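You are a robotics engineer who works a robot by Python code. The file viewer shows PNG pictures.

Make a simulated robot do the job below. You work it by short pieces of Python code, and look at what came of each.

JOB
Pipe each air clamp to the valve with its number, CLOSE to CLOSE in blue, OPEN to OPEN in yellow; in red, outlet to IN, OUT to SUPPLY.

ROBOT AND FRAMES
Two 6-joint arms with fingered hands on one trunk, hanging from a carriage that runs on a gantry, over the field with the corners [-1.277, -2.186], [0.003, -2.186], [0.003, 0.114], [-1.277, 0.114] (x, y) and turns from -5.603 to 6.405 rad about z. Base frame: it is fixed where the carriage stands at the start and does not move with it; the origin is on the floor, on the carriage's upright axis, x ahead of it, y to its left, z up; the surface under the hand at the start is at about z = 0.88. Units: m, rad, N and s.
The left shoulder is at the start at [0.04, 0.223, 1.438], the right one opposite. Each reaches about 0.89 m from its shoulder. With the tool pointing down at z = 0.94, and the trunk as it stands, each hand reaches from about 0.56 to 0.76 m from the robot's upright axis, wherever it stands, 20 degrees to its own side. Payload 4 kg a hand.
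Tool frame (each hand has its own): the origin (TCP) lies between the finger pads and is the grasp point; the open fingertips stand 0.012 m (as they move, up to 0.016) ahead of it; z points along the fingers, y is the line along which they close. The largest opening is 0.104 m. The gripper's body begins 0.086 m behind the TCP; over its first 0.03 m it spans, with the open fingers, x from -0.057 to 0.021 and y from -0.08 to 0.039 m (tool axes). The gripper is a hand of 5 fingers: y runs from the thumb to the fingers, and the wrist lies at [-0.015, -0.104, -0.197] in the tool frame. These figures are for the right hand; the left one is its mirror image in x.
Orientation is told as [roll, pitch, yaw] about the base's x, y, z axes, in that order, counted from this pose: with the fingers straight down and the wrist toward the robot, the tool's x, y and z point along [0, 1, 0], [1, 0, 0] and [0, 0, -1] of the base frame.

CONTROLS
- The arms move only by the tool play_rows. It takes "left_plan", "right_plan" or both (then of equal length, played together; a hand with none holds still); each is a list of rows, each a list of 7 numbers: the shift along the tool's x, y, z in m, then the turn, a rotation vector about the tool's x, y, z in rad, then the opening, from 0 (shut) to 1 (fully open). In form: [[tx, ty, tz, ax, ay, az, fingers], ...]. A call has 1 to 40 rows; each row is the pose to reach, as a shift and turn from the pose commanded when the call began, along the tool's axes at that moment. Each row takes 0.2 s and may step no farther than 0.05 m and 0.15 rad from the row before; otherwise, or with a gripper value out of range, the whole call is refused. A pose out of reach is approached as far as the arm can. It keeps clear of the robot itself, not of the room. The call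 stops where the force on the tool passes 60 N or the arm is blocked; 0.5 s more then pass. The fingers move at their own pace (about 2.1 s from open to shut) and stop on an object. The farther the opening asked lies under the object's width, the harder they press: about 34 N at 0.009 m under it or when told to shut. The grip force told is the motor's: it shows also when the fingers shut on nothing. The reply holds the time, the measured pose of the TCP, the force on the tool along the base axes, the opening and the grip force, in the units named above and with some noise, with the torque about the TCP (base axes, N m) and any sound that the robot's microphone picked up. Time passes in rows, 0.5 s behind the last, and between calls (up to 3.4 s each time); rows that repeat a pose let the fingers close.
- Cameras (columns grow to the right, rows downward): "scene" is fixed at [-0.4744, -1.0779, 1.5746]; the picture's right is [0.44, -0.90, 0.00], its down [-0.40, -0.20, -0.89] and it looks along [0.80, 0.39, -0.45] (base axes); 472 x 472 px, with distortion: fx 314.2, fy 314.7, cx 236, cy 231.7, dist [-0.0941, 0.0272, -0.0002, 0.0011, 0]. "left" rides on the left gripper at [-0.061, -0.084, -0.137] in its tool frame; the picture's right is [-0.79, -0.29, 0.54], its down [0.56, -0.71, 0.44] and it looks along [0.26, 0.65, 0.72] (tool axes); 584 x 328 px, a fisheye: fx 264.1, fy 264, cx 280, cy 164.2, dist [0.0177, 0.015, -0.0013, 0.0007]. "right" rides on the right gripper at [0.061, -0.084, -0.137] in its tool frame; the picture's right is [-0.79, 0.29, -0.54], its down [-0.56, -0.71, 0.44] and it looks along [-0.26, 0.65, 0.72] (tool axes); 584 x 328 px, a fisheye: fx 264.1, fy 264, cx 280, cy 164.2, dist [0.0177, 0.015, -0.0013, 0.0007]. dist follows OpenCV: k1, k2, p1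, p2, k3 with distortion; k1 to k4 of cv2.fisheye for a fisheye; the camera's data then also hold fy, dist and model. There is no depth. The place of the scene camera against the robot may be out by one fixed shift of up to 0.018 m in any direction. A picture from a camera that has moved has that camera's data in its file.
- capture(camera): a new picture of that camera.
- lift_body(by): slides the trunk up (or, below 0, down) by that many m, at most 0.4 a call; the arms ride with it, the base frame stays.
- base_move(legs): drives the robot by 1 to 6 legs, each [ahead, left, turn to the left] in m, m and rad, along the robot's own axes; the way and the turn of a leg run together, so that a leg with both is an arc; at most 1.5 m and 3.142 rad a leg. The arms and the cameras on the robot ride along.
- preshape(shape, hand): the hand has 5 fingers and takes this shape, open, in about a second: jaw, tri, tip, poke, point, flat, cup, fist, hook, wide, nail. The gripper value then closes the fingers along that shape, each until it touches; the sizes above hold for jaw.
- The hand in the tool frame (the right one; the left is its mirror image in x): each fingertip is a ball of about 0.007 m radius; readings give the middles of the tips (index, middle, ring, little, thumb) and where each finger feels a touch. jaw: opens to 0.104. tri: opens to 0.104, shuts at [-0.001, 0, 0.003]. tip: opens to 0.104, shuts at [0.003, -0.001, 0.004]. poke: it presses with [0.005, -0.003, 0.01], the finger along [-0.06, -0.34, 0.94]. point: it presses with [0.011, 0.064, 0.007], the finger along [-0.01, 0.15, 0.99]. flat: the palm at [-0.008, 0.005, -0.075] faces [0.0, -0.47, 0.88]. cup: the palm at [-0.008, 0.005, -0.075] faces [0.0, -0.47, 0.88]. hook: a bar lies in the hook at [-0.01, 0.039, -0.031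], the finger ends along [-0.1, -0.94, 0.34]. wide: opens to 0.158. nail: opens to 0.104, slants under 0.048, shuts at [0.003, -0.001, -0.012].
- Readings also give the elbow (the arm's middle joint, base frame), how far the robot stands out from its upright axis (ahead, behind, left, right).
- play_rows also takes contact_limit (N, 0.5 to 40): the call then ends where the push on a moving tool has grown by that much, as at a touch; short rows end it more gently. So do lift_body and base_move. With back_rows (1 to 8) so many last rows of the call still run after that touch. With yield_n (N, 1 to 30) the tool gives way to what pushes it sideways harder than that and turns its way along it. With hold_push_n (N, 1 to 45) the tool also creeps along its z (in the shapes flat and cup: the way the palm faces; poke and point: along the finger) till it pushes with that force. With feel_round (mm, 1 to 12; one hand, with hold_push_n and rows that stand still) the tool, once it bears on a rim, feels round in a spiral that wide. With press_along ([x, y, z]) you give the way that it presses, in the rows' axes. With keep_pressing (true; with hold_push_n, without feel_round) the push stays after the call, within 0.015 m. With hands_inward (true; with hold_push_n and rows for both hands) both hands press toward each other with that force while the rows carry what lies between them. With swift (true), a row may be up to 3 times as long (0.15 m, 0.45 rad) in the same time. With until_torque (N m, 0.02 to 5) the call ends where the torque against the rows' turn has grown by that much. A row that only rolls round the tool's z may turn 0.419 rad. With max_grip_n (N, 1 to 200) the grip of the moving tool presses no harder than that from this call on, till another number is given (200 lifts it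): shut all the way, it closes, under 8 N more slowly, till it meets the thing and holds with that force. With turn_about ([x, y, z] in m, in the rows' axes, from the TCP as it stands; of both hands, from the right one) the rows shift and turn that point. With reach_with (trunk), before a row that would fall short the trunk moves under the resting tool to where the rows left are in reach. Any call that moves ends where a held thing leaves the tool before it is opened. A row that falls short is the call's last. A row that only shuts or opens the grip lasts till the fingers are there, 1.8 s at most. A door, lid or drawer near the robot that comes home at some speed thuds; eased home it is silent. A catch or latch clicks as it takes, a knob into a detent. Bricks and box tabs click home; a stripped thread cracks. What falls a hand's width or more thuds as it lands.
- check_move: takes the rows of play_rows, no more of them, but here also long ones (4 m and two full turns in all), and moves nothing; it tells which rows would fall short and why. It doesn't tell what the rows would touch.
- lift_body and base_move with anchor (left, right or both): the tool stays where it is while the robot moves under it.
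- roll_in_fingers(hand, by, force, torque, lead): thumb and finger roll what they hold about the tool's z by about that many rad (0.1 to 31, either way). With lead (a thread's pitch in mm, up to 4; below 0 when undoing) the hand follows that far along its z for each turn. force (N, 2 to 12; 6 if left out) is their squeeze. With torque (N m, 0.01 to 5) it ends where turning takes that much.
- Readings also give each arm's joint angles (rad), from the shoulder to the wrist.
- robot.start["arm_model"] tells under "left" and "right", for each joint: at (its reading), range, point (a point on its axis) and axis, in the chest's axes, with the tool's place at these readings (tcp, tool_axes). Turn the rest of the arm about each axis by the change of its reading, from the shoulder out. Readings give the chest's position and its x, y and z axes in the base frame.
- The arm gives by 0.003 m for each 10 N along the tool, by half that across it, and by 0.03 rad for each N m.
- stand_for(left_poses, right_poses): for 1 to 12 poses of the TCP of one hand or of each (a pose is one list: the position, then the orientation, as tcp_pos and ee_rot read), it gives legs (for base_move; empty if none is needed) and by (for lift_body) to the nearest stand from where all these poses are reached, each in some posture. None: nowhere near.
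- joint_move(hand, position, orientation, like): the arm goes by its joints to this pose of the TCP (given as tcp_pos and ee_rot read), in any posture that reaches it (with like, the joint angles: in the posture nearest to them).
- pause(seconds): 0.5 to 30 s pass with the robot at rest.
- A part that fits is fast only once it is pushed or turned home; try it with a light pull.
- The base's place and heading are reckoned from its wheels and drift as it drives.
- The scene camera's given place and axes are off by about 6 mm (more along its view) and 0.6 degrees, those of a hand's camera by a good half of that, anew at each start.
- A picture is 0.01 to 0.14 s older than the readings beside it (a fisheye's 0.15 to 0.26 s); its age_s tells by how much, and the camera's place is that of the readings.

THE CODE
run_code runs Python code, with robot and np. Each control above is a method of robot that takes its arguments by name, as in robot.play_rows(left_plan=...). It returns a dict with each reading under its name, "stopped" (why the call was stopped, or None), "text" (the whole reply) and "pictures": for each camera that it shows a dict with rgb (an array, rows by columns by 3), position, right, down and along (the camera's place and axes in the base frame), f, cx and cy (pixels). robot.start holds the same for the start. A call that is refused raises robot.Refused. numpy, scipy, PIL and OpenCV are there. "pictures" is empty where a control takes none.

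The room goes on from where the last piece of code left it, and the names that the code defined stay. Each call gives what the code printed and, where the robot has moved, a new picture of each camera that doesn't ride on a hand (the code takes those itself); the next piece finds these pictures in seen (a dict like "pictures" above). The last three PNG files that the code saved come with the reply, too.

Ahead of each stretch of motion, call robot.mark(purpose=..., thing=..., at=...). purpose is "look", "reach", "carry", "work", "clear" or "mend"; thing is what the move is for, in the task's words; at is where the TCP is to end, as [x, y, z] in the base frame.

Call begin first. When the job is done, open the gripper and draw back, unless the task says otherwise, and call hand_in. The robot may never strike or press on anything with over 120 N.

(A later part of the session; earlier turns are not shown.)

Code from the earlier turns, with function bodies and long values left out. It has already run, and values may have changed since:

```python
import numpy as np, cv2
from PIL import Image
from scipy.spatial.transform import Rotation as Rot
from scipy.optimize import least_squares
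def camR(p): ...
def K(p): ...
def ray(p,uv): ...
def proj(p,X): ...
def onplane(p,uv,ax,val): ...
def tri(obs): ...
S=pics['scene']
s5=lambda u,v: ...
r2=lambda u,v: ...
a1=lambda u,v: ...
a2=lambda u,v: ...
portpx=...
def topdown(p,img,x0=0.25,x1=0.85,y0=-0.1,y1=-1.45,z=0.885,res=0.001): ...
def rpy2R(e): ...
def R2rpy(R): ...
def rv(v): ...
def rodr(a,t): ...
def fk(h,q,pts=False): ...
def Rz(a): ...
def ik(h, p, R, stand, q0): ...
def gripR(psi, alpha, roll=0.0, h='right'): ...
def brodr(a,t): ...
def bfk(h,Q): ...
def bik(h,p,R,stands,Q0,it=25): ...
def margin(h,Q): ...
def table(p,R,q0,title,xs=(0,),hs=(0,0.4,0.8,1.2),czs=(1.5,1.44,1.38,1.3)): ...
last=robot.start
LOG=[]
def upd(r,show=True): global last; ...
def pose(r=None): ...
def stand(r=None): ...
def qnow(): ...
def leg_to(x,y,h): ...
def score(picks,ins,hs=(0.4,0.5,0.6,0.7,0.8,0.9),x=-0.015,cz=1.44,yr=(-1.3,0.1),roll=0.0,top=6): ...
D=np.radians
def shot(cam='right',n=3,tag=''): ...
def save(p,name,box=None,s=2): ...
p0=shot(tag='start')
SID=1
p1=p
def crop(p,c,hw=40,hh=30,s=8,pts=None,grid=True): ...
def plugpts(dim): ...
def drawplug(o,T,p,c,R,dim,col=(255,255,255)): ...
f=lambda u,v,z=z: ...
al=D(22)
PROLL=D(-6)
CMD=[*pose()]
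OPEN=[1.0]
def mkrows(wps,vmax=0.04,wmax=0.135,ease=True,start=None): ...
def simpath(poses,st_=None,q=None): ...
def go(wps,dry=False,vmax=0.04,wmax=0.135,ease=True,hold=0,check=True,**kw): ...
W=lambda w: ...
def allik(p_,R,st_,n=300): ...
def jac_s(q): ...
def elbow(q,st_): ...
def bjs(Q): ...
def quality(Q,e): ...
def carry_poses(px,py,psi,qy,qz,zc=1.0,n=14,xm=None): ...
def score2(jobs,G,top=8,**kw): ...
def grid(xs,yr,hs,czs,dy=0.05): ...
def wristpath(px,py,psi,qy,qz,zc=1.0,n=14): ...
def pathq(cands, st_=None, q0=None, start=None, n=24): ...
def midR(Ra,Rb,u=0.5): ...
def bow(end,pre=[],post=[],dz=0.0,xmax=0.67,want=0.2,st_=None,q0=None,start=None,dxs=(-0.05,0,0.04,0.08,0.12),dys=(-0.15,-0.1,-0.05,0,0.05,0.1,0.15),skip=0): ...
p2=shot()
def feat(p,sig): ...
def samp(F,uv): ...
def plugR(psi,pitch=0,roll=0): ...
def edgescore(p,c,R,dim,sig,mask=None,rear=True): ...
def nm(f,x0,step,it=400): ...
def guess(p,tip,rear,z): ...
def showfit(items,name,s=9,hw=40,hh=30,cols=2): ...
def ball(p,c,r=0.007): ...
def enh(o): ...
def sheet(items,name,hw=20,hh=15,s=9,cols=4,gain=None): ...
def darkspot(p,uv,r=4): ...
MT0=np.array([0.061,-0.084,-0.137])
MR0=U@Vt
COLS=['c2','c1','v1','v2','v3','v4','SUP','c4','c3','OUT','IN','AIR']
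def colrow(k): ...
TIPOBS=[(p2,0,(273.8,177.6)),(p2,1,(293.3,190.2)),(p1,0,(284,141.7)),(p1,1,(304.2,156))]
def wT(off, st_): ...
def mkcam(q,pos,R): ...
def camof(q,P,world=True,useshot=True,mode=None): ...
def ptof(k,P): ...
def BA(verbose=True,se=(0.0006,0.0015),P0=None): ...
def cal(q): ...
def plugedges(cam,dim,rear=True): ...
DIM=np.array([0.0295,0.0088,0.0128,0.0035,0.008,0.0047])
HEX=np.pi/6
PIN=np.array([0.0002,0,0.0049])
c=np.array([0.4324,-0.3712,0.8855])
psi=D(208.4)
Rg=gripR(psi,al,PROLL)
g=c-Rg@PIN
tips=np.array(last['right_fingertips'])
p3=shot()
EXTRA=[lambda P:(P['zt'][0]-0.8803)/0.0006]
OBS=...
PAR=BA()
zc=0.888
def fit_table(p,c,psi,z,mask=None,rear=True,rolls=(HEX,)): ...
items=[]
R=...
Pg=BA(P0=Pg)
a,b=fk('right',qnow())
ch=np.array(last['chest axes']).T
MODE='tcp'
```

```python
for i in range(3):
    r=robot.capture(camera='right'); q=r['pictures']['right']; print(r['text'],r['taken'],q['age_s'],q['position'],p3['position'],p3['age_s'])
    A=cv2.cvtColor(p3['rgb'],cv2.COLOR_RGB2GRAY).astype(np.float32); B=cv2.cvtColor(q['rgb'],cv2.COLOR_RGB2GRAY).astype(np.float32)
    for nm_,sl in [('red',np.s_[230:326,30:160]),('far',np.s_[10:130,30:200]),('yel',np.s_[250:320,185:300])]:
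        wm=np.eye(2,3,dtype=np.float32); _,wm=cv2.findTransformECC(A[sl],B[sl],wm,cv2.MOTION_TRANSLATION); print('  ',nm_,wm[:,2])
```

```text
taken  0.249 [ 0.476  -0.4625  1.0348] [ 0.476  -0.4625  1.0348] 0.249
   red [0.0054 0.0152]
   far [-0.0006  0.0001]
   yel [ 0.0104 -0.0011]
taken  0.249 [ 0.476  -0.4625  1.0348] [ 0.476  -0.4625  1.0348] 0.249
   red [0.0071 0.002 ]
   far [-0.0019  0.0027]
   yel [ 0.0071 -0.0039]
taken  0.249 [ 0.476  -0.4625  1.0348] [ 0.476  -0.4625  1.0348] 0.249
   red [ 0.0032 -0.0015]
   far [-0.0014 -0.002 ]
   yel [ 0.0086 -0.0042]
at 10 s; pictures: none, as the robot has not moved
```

```python
import inspect
p2['loose']=8.0; p3['loose']=1.5
def BA(verbose=True,se=(0.0005,0.0012),P0=None):
    P=dict(m=np.zeros(6),sc=np.zeros(6),x=np.array([0.72,0]),z=np.array([0.925,0.976]),zt=np.array([0.88]),y=np.array([onplane(S,portpx[c+'O' if c[0] in 'cv' else c],0,0.72)[1] for c in COLS]))
    shots={id(o[0]):o[0] for o in OBS}; loose={}
    for q in shots.values():
        if q['cam']!='scene':
            P['e%d'%q['id']]=np.zeros(6); loose['e%d'%q['id']]=q.get('loose',1.0)
            if q['sid']>0: P['s%d'%q['sid']]=np.zeros(3)
    for q,k,uv,s in OBS:
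        if k[:2] in('t_','p_') and k not in P: P[k]=onplane(q,uv,2,0.885)[:2]
    for k in P:
        if k in (P0 or PAR): P[k]=np.array((P0 or PAR)[k],float)
    keys=list(P); sz=np.cumsum([0]+[len(P[k]) for k in keys]); un=lambda x:{k:x[sz[i]:sz[i+1]] for i,k in enumerate(keys)}
    byshot={i:[o for o in OBS if id(o[0])==i] for i in shots}
    lite={i:{k:v for k,v in q.items() if k!='rgb' and not k.startswith('f0') and not k.startswith('f1') and not k.startswith('f2')} for i,q in shots.items()}
    UV={i:np.array([o[2] for o in byshot[i]],float) for i in shots}; SG={i:np.array([o[3] for o in byshot[i]])[:,None] for i in shots}
    def res(x,rep=False):
        P=un(x); r=[]
        for i,q in lite.items():
            os_=byshot[i]; d=np.atleast_2d(proj(camof(q,P),[ptof(o[1],P) for o in os_]))-UV[i]; r.append((d/SG[i]).ravel())
            if rep and (verbose is True or q['id']>=verbose): print(q['id'],q['cam'],q['tag'],'rms %.2f'%np.sqrt((d**2).mean()),'e',np.round(P.get('e%d'%q['id'],np.zeros(1))*1000,1), [(o[1],np.round(dd,1).tolist()) for o,dd in zip(os_,d) if np.abs(dd).max()>2.5*o[3]])
        cm=mkcam(lite[id(p0)],MT0+P['m'][:3],rv(P['m'][3:])@MR0)
        if MODE=='tcp':
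            for q,i,uv in TIPOBS: r.append((proj(cm,q['tips'][i])-uv)/TIPS_SIG)
        r+= [P['m']/([0.004]*3+[0.007]*3),P['sc']/([0.01]*3+[0.012]*3),[P['x'][1]/0.01],np.diff(P['y'][2:7],2)/0.0002,[(P['z'][1]-P['z'][0]-(P['y'][2]-P['y'][6])/4)/0.002]]
        for k in keys:
            if k[0]=='e': r.append(P[k]/([se[0]]*3+[se[1]]*3)/loose[k])
            if k[0]=='s' and k!='sc': r.append(P[k]/[0.015,0.015,0.02])
        for f in EXTRA: r.append(np.atleast_1d(f(P)))
        return np.concatenate(r)
    s=least_squares(res,np.concatenate([P[k] for k in keys]),x_scale=0.002,loss='soft_l1',f_scale=2.0,max_nfev=25)
    P=un(s.x); C=np.sqrt(np.diag(np.linalg.pinv(s.jac.T@s.jac))); Cs=un(C)
    if verbose:
        res(s.x,True); print('cost',s.cost)
        for k in keys:
            if k in('m','x','z','zt','y','s%d'%SID): print(k,np.round(P[k],4),'+-',np.round(Cs[k],4))
    return P
TIPS_SIG=4.0
PAR=BA()
a,R=pose()
for q,t_,r_,rear in [(cal(p3),(237.7,196.3),(312,223),False),(cal(p3),(196.8,266.3),(280,296.5),True)]:
    c_,ps_,ro,s=fit_table(q,*guess(q,t_,r_,zc),zc,rear=rear); print(c_,np.degrees([ps_,ro]),s,'in tool',(c_-a)@R)
    x=np.r_[c_[:2],ps_,ro,DIM[:4]]
    for k in range(3): x,s=nm(lambda x:-edgescore(q,np.r_[x[:2],zc],plugR(x[2],0,x[3]),np.r_[x[4:],DIM[4:]],0.5),x,[0.0004,0.0004,0.02,0.05,0.0005,0.0003,0.0005,0.0002],600)
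    print(x,s)
cm=mkcam(p0,MT0+PAR['m'][:3],rv(PAR['m'][3:])@MR0)
for q,i,uv in TIPOBS: print(proj(cm,q['tips'][i])-uv)
```

```text
1 scene  rms 0.06 e [0.] []
0 right start rms 0.38 e [-0.  -0.  -0.1  0.2  0.2 -0.1] []
2 right  rms 0.20 e [ 0.1  0.   0.2 -0.2 -0.4 -0.1] []
3 right  rms 0.56 e [ 0.8  5.1  0.2 -4.3  7.6 -5.7] [('p_bBr', [-0.4, 1.9])]
4 right  rms 0.29 e [-0.2 -0.2 -0.3  0.1  0.   0.5] []
cost 18.333206033660208
m [-0.0041 -0.0005  0.0028  0.0054 -0.0029  0.0021] +- [0.0013 0.0013 0.0017 0.0031 0.0033 0.0061]
x [ 0.7171 -0.0026] +- [0.0048 0.0075]
z [0.9256 0.9761] +- [0.0027 0.0024]
zt [0.8803] +- [0.0006]
y [-0.2437 -0.3748 -0.531  -0.5812 -0.6315 -0.6817 -0.732  -0.8881 -1.0194 -1.1013 -1.15   -1.2367] +- [0.0036 0.0028 0.0031 0.0032 0.0034 0.0037 0.004  0.0049 0.0057 0.0064 0.0067 0.0074]
s1 [ 0.0008 -0.0007  0.0024] +- [0.0022 0.0028 0.004 ]
[ 0.4311 -0.3653  0.888 ] [208.1747  33.954 ] 9.541368557635272 in tool [-0.0031  0.0041  0.0072]
[ 0.4306 -0.3657  3.6265  0.6001  0.0278  0.0088  0.0129  0.0035] 10.783934287609423
[ 0.454  -0.4148  0.888 ] [210.63   29.487] 10.976209945954569 in tool [ 0.002  -0.05    0.0032]
[ 0.4537 -0.4148  3.6588  0.5182  0.0283  0.0087  0.0129  0.0038] 11.785474956926342
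[-0.6063 -0.1081]
[-0.6896  1.7948]
[-0.2851  0.1921]
[-0.0618  2.0407]
at 10 s; pictures: none, as the robot has not moved
```

```python
DIM=np.array([0.028,0.0088,0.013,0.0037,0.008,0.0047]); PROLL=D(-3); ZP=0.888
def pin(fwd=0.002,up=-0.0066): return np.array([fwd*np.cos(al)+up*np.sin(al),0,fwd*np.sin(al)-up*np.cos(al)])
PIN=pin()
c=np.array([0.4307,-0.3656,ZP]); psi=D(208.0); Rg=gripR(psi,al,PROLL); g=c-Rg@PIN; print(g,PIN)
def row(p_,R,o): 
    return [float(v) for v in np.r_[CMD[1].T@(np.array(p_)-CMD[0]),Rot.from_matrix(CMD[1].T@R).as_rotvec(),o]]
def play(lst,**kw):
    r=upd(robot.play_rows(right_plan=[row(*x) for x in lst],**kw)); OPEN[0]=lst[-1][2]
    if r['stopped'] is None and 'hold_push_n' not in kw and 'yield_n' not in kw: CMD[:]=[np.array(lst[-1][0],float),lst[-1][1]]
    else: CMD[:]=pose()
    return r
robot.mark(purpose='reach',thing='yellow hose',at=[float(v) for v in g])
play([(g,Rg,W(0.028)),(g,Rg,0.0),(g,Rg,0.0)])
print(last['right_fingertips'])
p4=shot(tag='grip1'); save(p4,'r.png',(180,130,380,300),6)
```

```text
[ 0.4326 -0.365   0.8946] [-0.0006  0.      0.0069]
t 11.2 stop None | tcp [ 0.4328 -0.3639  0.8958] rpy [0.383, -0.057, 2.063] F [-1.6, 1.1, 4.3] T [0.11, 0.01, 0.04] w 0.0158 g 0.0
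    left_mean force : [-0.07, -0.32, -0.24]
    right_mean force : [-1.02, 1.02, 4.27]
    right_touch : [None, [-0.014, 0.0125, 0.0106], None, None, None]
    right joints allow a turn about the tool's z of : [3.142, -0.524]
[[0.0052, 0.0113, 0.0038], [-0.0098, 0.0159, 0.0042], [-0.0258, -0.0066, -0.0556], [-0.0412, -0.0097, -0.0604], [0.0004, -0.0158, 0.0023]]
at 12 s; pictures: scene, r.png
```

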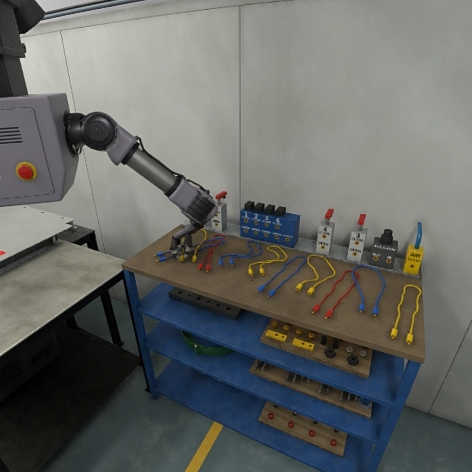

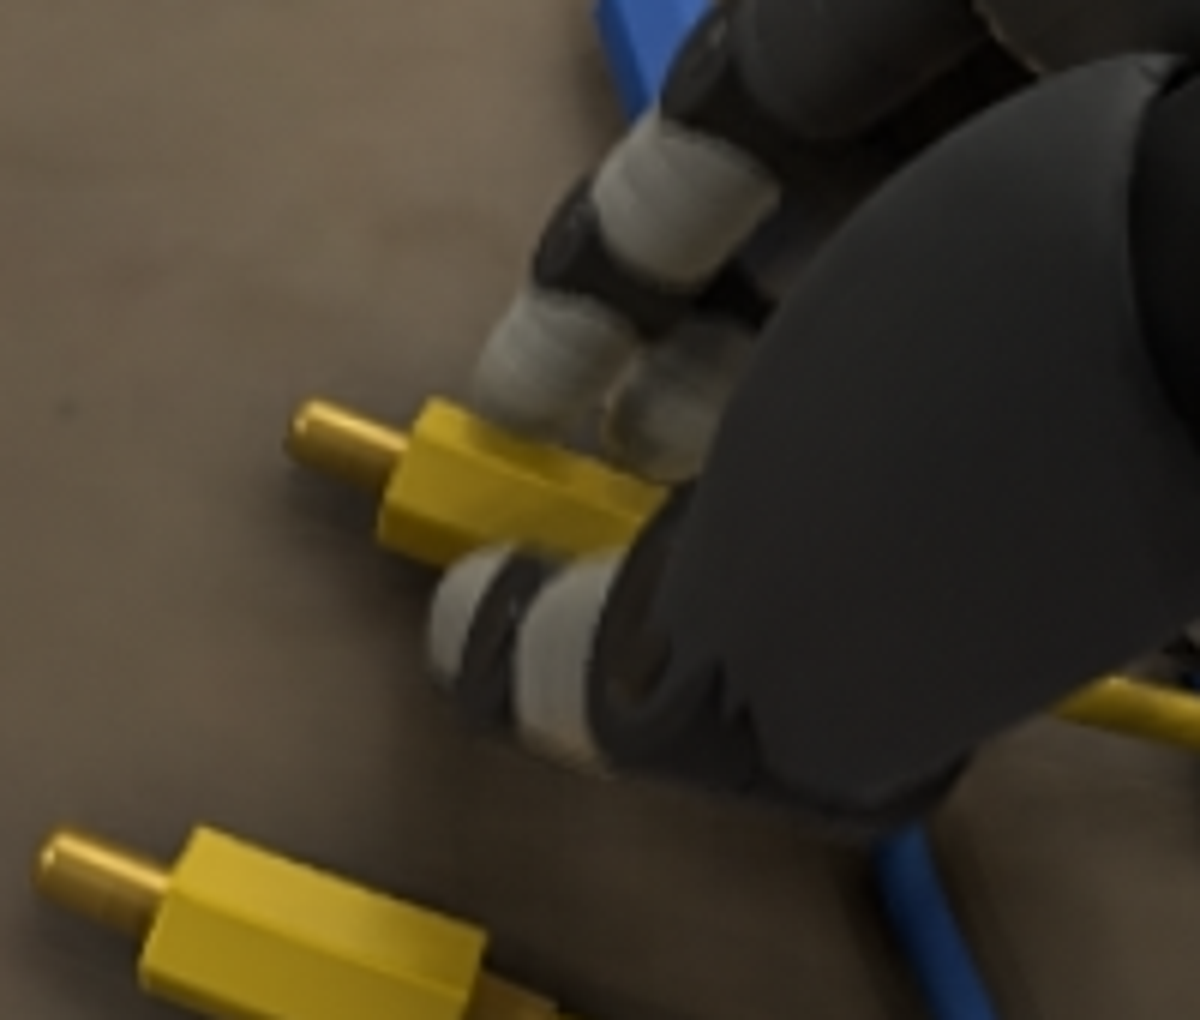

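```python
g2=g+[0,0,0.001]
play([(g2,Rg,0.0),(g2,Rg,0.0)])
print(last['right_fingertips'])
p5=shot(tag='grip1'); save(p5,'r.png',(180,130,380,300),6)
```

```text
t 12.9 stop None | tcp [ 0.4346 -0.3651  0.8971] rpy [0.385, -0.052, 2.065] F [0.0, 1.4, 6.7] T [0.0, 0.09, 0.0] w 0.0069 g 33.7
    right_touch : [[0.0052, 0.0044, 0.0052], [-0.0095, 0.0063, 0.0061], None, None, [-0.0004, -0.0064, 0.0037]]
    right joints allow a turn about the tool's z of : [3.142, -0.524]
[[0.0061, 0.0065, 0.0032], [-0.0095, 0.0086, 0.0022], [-0.0268, -0.0058, -0.0641], [-0.042, -0.0086, -0.0685], [0.0001, -0.0077, 0.0004]]
at 13 s; pictures: scene, r.png
```

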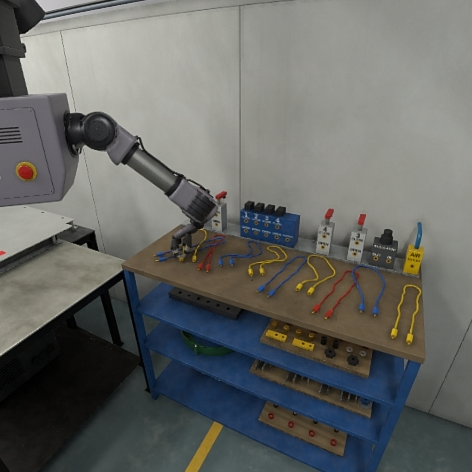

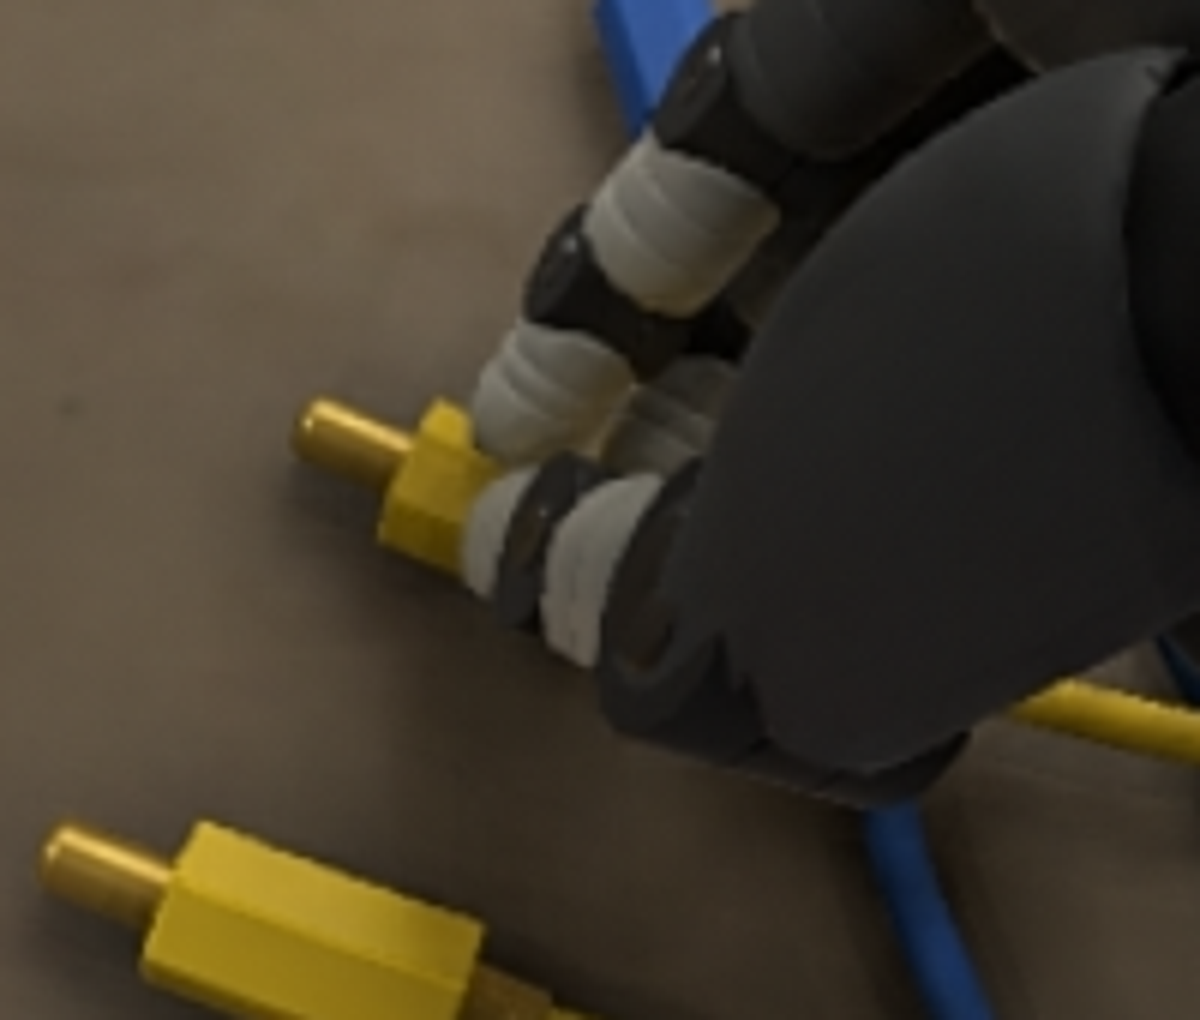

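```python
items=[]
for q0_ in (p4,p5):
    q=cal(q0_); a,R=q0_['tcp']
    msk=np.ones(q['rgb'].shape[:2],np.float32); 
    if q0_ is p5: msk[:,257:]=0
    else: msk[:,275:]=0
    c_,ps_,ro,s=fit_table(q,*guess(q,(229,201),(303,228),ZP),ZP,mask=msk,rear=False); print(c_,np.degrees([ps_,ro]),s,'in tool',(c_-a)@R); items.append((q,c_,plugR(ps_,0,ro)))
    c2,ps2,ro2,s=fit_table(q,*guess(q,(186.5,274),(272,302),ZP),ZP); print('   other',c2,np.degrees([ps2,ro2]))
showfit(items,'b.png',hw=50,hh=36,s=7)
q=cal(p5); a,R=p5['tcp']; o,T=crop(q,(268,208),50,36,12)
for t in np.array(last['right_fingertips'])[[0,1,4]]:
    for u in T(ball(q,a+R@t)): cv2.circle(o,(int(round(u[0])),int(round(u[1]))),2,(255,0,0),-1)
for t in last['right_touch']:
    if t: u=T(proj(q,a+R@np.array(t))); cv2.circle(o,(int(round(u[0])),int(round(u[1]))),5,(0,255,0),-1); print(a+R@np.array(t))
Image.fromarray(o).save('a.png')
print(LOG[-2]['text'][-900:]); print(last['text'][-700:])
```

```text
[ 0.4302 -0.3666  0.888 ] [207.5706  37.2007] 6.947533763650515 in tool [ 0.0004 -0.0016  0.0085]
   other [ 0.4533 -0.4158  0.888 ] [209.4271  30.8704]
[ 0.4321 -0.3673  0.888 ] [205.5927  37.8099] 5.861679419016244 in tool [-0.0004 -0.0013  0.0096]
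   other [ 0.4544 -0.4161  0.888 ] [209.6782  28.166 ]
[ 0.4265 -0.3643  0.8945]
[ 0.4371 -0.356   0.8882]
[ 0.4366 -0.371   0.8932]
2924, 1.2991]
right_tcp_pos: [0.4328, -0.3639, 0.8958]
right_ee_rot: [0.383, -0.057, 2.063]
right_ft_force: [-1.6, 1.1, 4.3]
right_mean force: [-1.02, 1.02, 4.27]
right_torque: [0.11, 0.01, 0.04]
right_width: 0.0158
right_grip_force: 0.0
right_shape: tri
right_fingertips: [[0.0052, 0.0113, 0.0038], [-0.0098, 0.0159, 0.0042], [-0.0258, -0.0066, -0.0556], [-0.0412, -0.0097, -0.0604], [0.0004, -0.0158, 0.0023]]
right_touch: [-, [-0.014, 0.0125, 0.0106], -, -, -]
right_joint angles: [-0.236, 0.826, 0.0, 1.55, 1.59, -1.56, -1.361]
right_elbow: [0.3041, -0.5522, 1.2013]
right joints allow a turn about the tool's z of: [3.142, -0.524]
trunk travel left (down, up): [-0.611, 0.189]
robot x, y, heading: [-0.0157, -0.1967, 0.706]
stands out: [0.669, 0.094, 0.487, 0.597]
chest position: [-0.0162, -0.1985, 1.4378]
chest axes: [[0.7622, 0.6473, 0.0001], [-0.6473, 0.7622, 0.0], [-0.0001, -0.0001, 1.0]]
tri
right_fingertips: [[0.0061, 0.0065, 0.0032], [-0.0095, 0.0086, 0.0022], [-0.0268, -0.0058, -0.0641], [-0.042, -0.0086, -0.0685], [0.0001, -0.0077, 0.0004]]
right_touch: [[0.0052, 0.0044, 0.0052], [-0.0095, 0.0063, 0.0061], -, -, [-0.0004, -0.0064, 0.0037]]
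right_joint angles: [-0.239, 0.829, 0.0, 1.557, 1.588, -1.557, -1.353]
right_elbow: [0.3035, -0.5529, 1.2063]
right joints allow a turn about the tool's z of: [3.142, -0.524]
trunk travel left (down, up): [-0.611, 0.189]
robot x, y, heading: [-0.0157, -0.1967, 0.706]
stands out: [0.669, 0.094, 0.487, 0.597]
chest position: [-0.0161, -0.1986, 1.4378]
chest axes: [[0.7622, 0.6473, 0.0002], [-0.6473, 0.7622, -0.0001], [-0.0002, 0.0, 1.0]]
at 13 s; pictures: b.png, a.png
```

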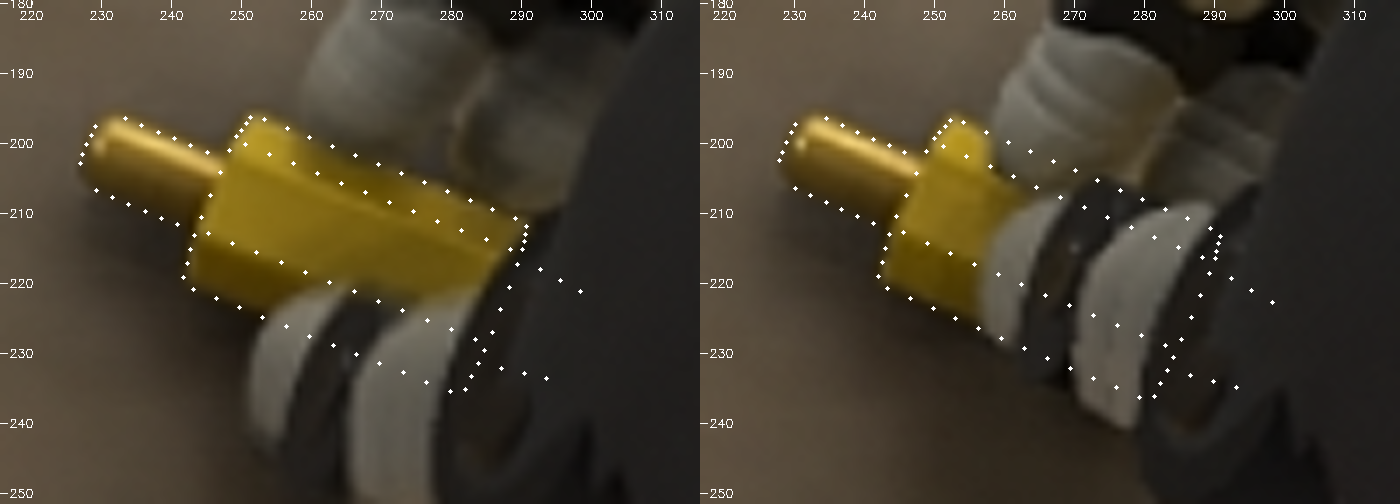

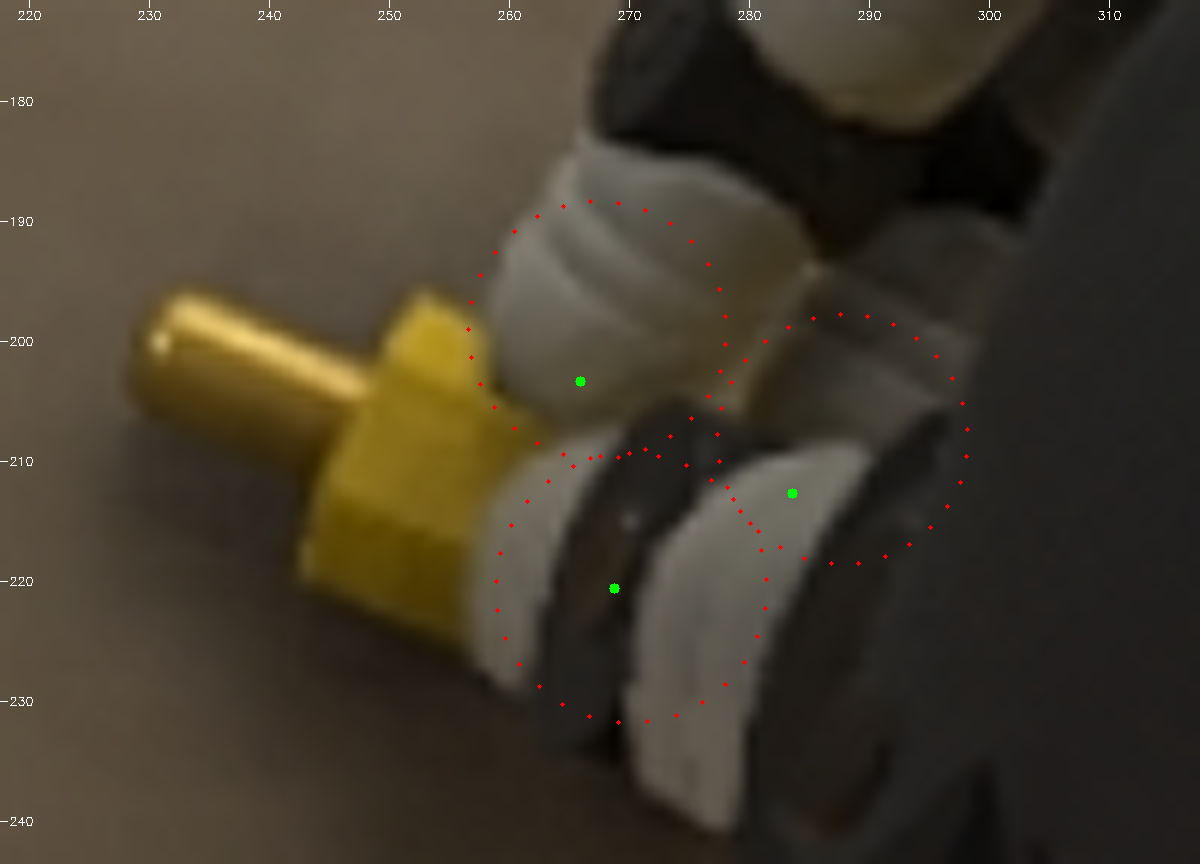

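```python
robot.mark(purpose='carry',thing='yellow hose',at=[float(v) for v in g2+[0,0,0.016]])
play([(g2+[0,0,dz],Rg,0.0) for dz in (0.003,0.008,0.013,0.016,0.016)])
print(last['right_fingertips'])
p6=shot(tag='lift1'); save(p6,'r.png',(180,130,380,300),6)
```

```text
t 14.0 stop None | tcp [ 0.4341 -0.3667  0.9118] rpy [0.384, -0.048, 2.063] F [0.8, -0.5, 0.1] T [-0.01, 0.0, -0.03] w 0.0069 g 24.3
    right_touch : [[0.0014, 0.0054, 0.0095], [-0.0098, 0.0059, 0.0052], None, None, [-0.0061, -0.0072, 0.0067]]
    right joints allow a turn about the tool's z of : [3.142, -0.524]
[[0.0058, 0.0051, 0.0029], [-0.0102, 0.0101, 0.0026], [-0.0274, -0.0037, -0.0661], [-0.0433, -0.007, -0.0718], [-0.0014, -0.0072, 0.0011]]
at 14 s; pictures: scene, r.png
```

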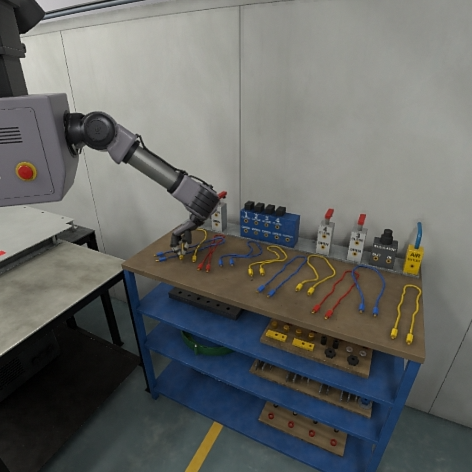

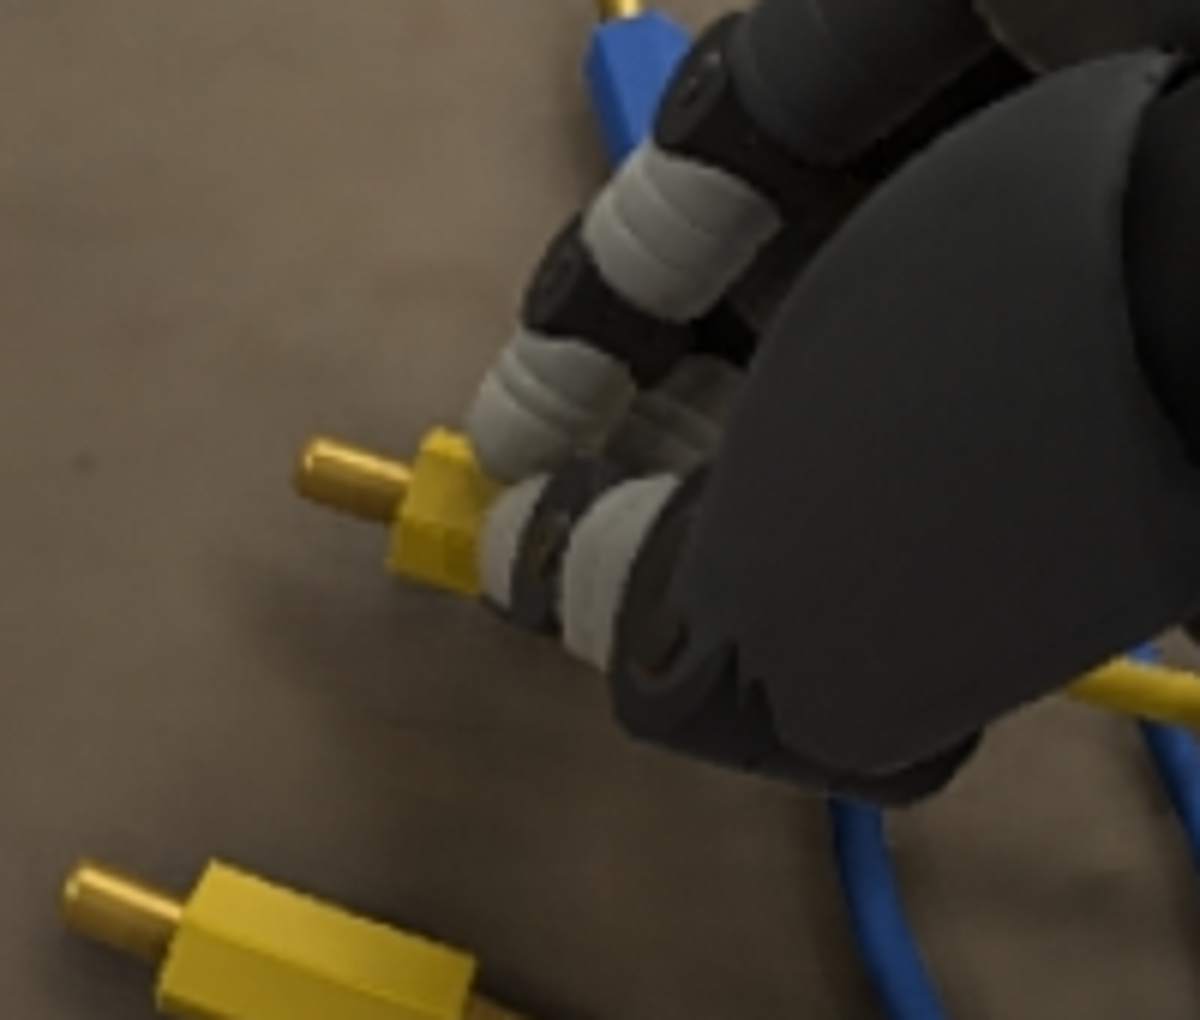

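```python
up_=g2+[0,0,0.04]-0.01*Rg[:,2]
robot.mark(purpose='mend',thing='yellow hose',at=[float(v) for v in up_])
lo=g2+[0,0,0.005]
play([(g2+[0,0,0.010],Rg,0.0),(lo,Rg,0.0),(lo,Rg,W(0.03)),(lo+[0,0,0.006],Rg,W(0.03)),(lo+[0,0,0.022]-0.004*Rg[:,2],Rg,W(0.03)),(up_,Rg,W(0.03))])
upd(robot.preshape(shape='tip',hand='right')); OPEN[0]=1.0
print(last['right_fingertips'])
p7=shot(tag='tip'); save(p7,'r.png')
```

```text
t 16.6 stop None | tcp [ 0.4368 -0.3648  0.9431] rpy [0.384, -0.048, 2.063] F [-0.6, -1.0, -0.5] T [-0.02, 0.02, 0.02] w 0.0299 g 0.1
    right joints allow a turn about the tool's z of : [0.698, -0.524]
t 17.5 stop None | tcp [ 0.4369 -0.3647  0.943 ] rpy [0.383, -0.051, 2.063] F [0.1, -0.2, -1.0] T [0.04, 0.01, 0.01] w 0.094 g 0.1
[[0.011, 0.0579, 0.0033], [-0.01, -0.0034, -0.0432], [-0.026, -0.007, -0.0554], [-0.0424, -0.0102, -0.0616], [-0.0001, -0.059, 0.0015]]
at 18 s; pictures: scene, r.png
```

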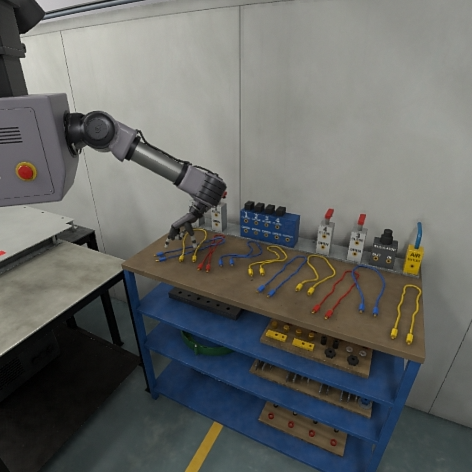

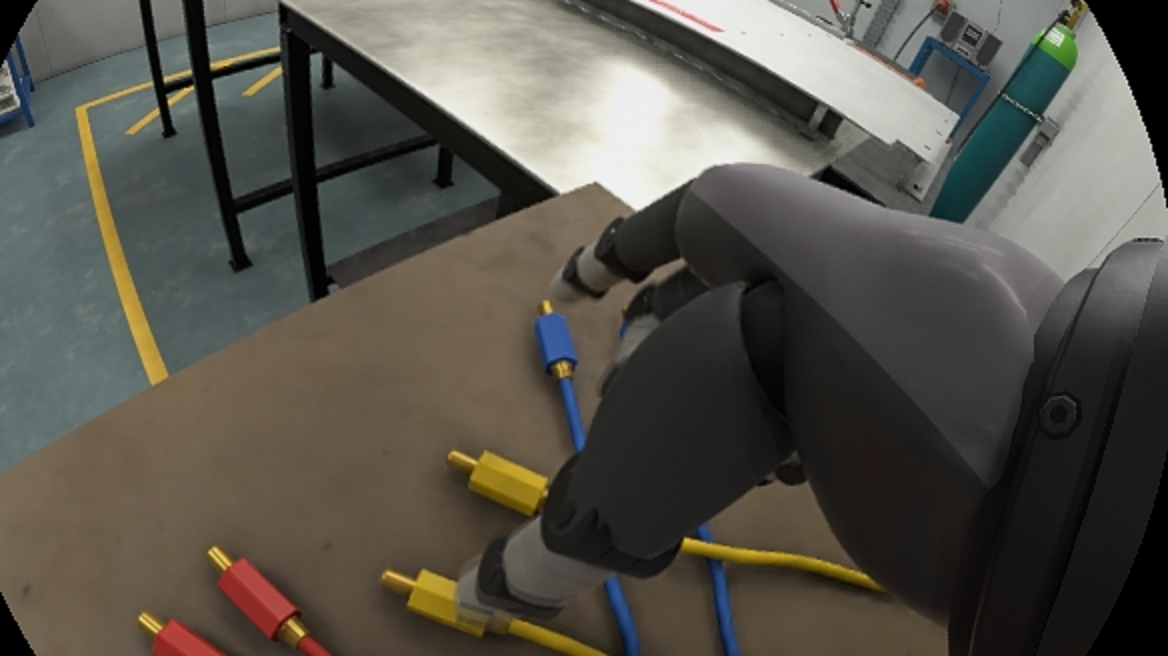

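```python
q=cal(p7); msk=np.ones(q['rgb'].shape[:2],np.float32); msk[:,270:]=0
c,psi,ro,s=fit_table(q,*guess(q,r2(449,457),r2(562,505),ZP),ZP,mask=msk,rear=False); print(c,np.degrees([psi,ro]),s); showfit([(q,c,plugR(psi,0,ro))],'a.png',cols=1)
PROLL=D(4.5); PIN=pin(0.0045,-0.004); Rg=gripR(psi,al,PROLL); g=c-Rg@PIN; print(g)
robot.mark(purpose='reach',thing='yellow hose',at=[float(v) for v in g])
go([(g+[0,0,0.026],Rg,W(0.036)),(g+[0,0,0.012],Rg,W(0.03)),(g+[0,0,-0.005],Rg,W(0.03))],vmax=0.006,ease=False,contact_limit=2.0)
a,R=pose(); print(last['right_fingertips'],[a+R@np.array(t) for t in last.get('right_touch',[]) if t])
p8=shot(tag='down'); save(p8,'r.png',(180,130,380,300),6)
```

```text
[ 0.4315 -0.3673  0.888 ] [205.5004  28.1501] 8.990081426701451
[ 0.4355 -0.3651  0.892 ]
rows 13 max err 0.0000 min margin 0.50 max dq 0.04 end q [-0.27  0.81  1.63  1.45 -1.51 -1.22]
t 21.6 stop stopped in row 13 (right hand): the force on the tool changed by as much as was asked; the commanded pose now lies on the row's line, as far along as the tool got | tcp [ 0.4353 -0.365   0.89  ] rpy [0.386, 0.076, 2.026] F [-0.6, 0.4, 0.1] T [0.01, 0.0, 0.01] w 0.027 g 7.9
    right_touch : [[0.0057, 0.0099, 0.0046], None, None, None, [-0.0011, -0.0082, 0.0036]]
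    right joints allow a turn about the tool's z of : [3.142, -0.524]
    stopped in row 13 (right hand) : the force on the tool changed by as much as was asked; the commanded pose now lies on the row's line, as far along as the tool got
[[0.0072, 0.0135, 0.0021], [-0.01, -0.0036, -0.0499], [-0.0263, -0.0073, -0.0582], [-0.0422, -0.0098, -0.0635], [0.0, -0.0144, 0.0009]] [array([ 0.4247, -0.3594,  0.8871]), array([ 0.4387, -0.3727,  0.8869])]
at 22 s; pictures: scene, a.png, r.png
```

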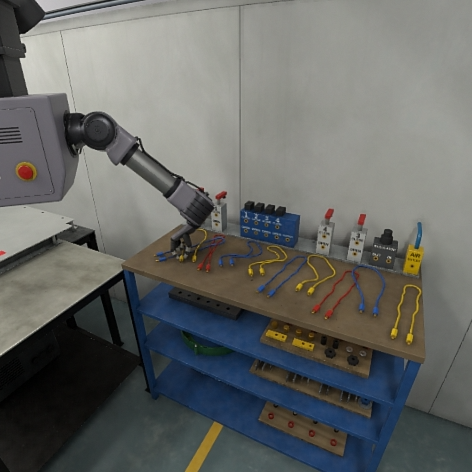

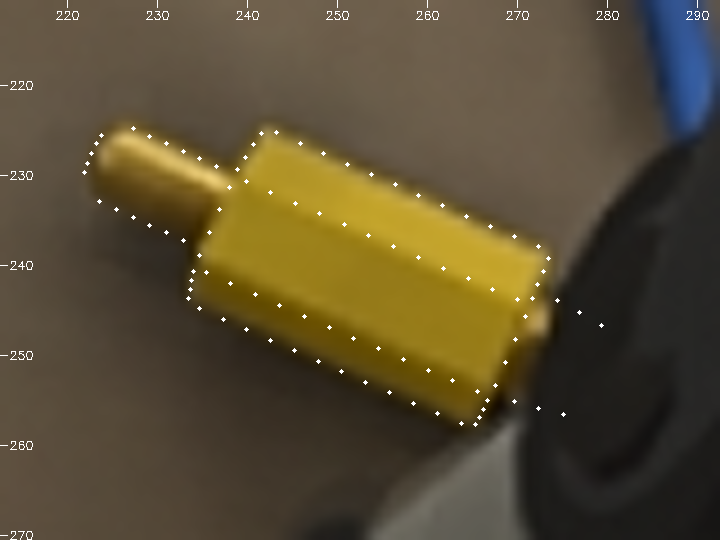

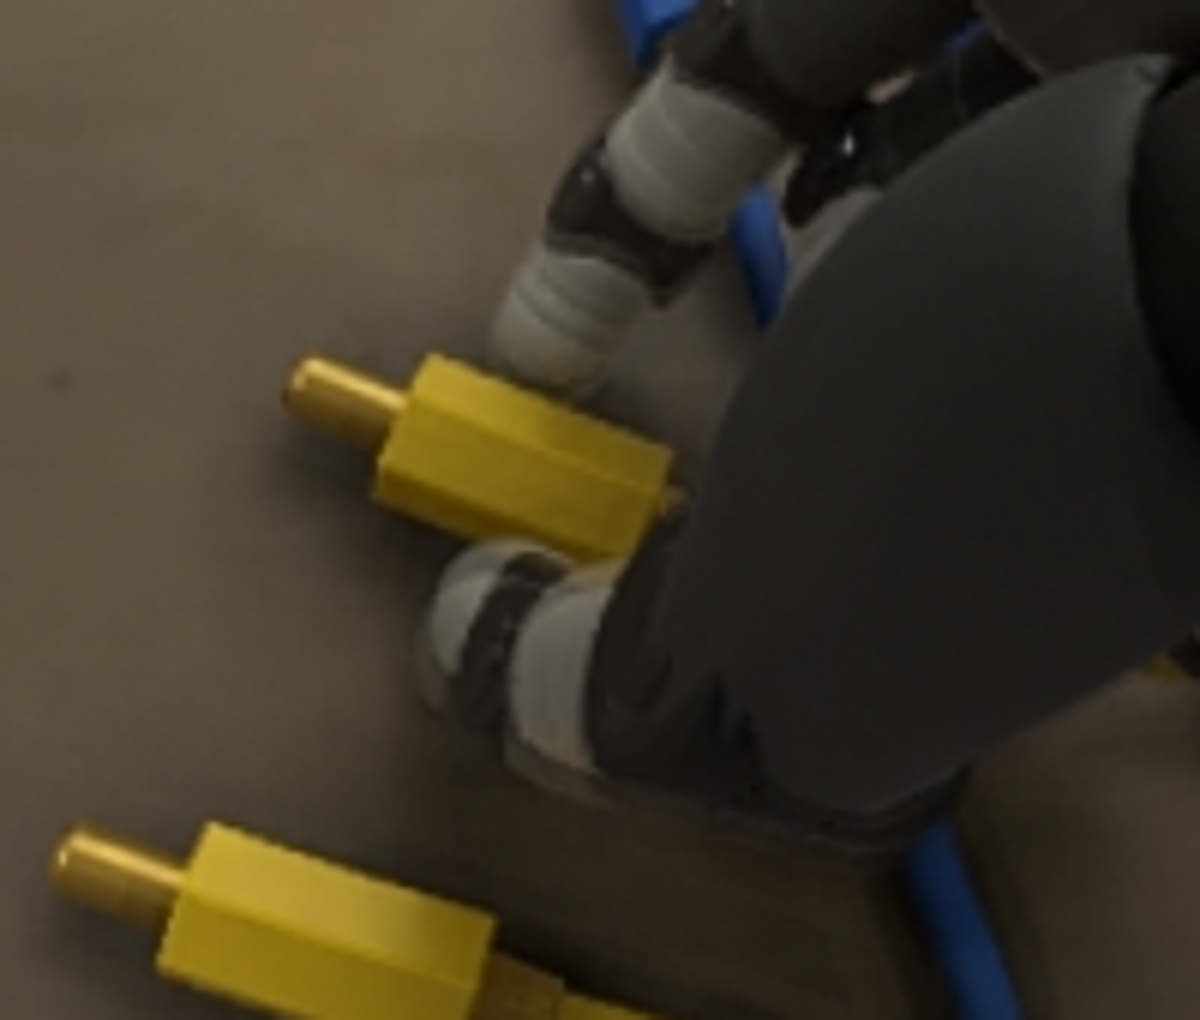

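```python
a=CMD[0].copy()
robot.mark(purpose='carry',thing='yellow hose',at=[float(v) for v in a+[0,0,0.05]])
play([(a,CMD[1],0.0),(a,CMD[1],0.0),(a,CMD[1],0.0)])
print(last['right_fingertips'])
p9=shot(tag='shut'); save(p9,'r.png',(180,130,380,300),6)
```

```text
t 23.0 stop None | tcp [ 0.4372 -0.3654  0.8924] rpy [0.383, 0.078, 2.018] F [2.1, -0.2, 5.5] T [0.01, 0.02, 0.01] w 0.016 g 5.4
    left_mean force : [-0.13, -0.14, -0.08]
    right_mean force : [-0.04, -0.43, 3.8]
    right_touch : [[0.0045, 0.0076, 0.005], None, None, None, [0.0007, -0.0072, 0.0029]]
    right joints allow a turn about the tool's z of : [3.142, -0.524]
[[0.0056, 0.0106, 0.0031], [-0.0102, -0.0029, -0.0545], [-0.0271, -0.0061, -0.0617], [-0.0421, -0.0083, -0.0666], [0.0011, -0.0115, 0.0023]]
at 23 s; pictures: scene, r.png
```

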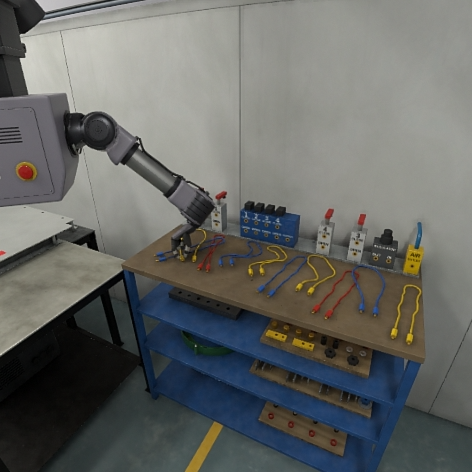

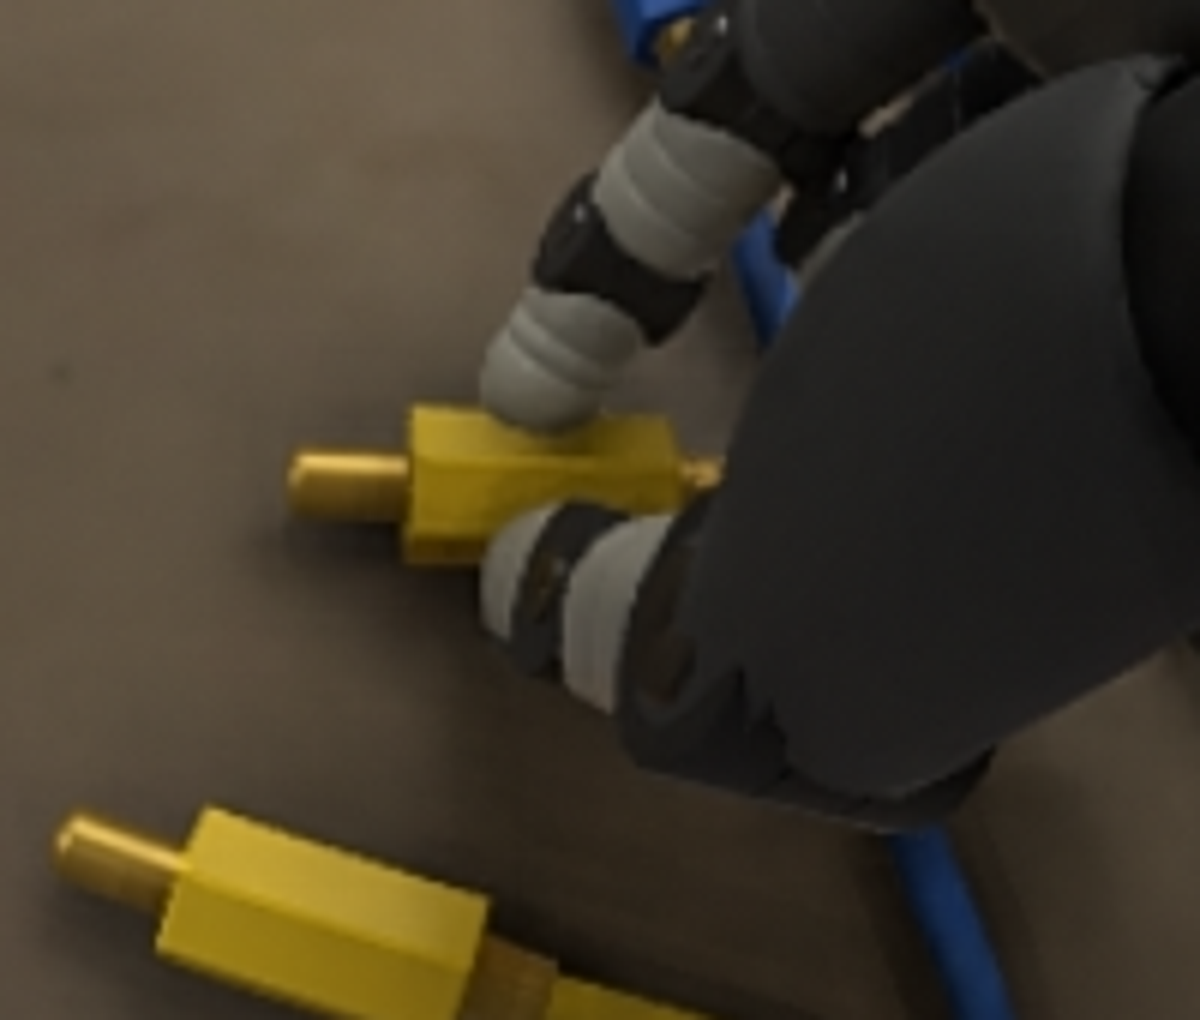

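```python
a=CMD[0].copy(); R=CMD[1]
play([(a+[0,0,dz],R,0.0) for dz in (0.002,0.008,0.018,0.030,0.040,0.045,0.046,0.046)])
print(last['right_fingertips'])
p10=shot(tag='lift'); save(p10,'r.png',(180,130,380,300),6); save(p10,'r2.png')
```

```text
t 24.4 stop stopped in row 5 (right hand): the held thing left the tool; the commanded pose is now the measured one | tcp [ 0.4355 -0.3671  0.909 ] rpy [0.385, 0.079, 2.015] F [0.0, 1.0, 0.3] T [-0.02, 0.0, 0.0] w 0.0035 g 0.0
    right joints allow a turn about the tool's z of : [3.142, -0.524]
    stopped in row 5 (right hand) : the held thing left the tool; the commanded pose is now the measured one
[[0.0064, 0.0089, 0.004], [-0.0095, -0.0034, -0.0467], [-0.0258, -0.007, -0.0558], [-0.0423, -0.0092, -0.0621], [-0.0003, -0.0091, 0.003]]
at 24 s; pictures: scene, r.png, r2.png
```

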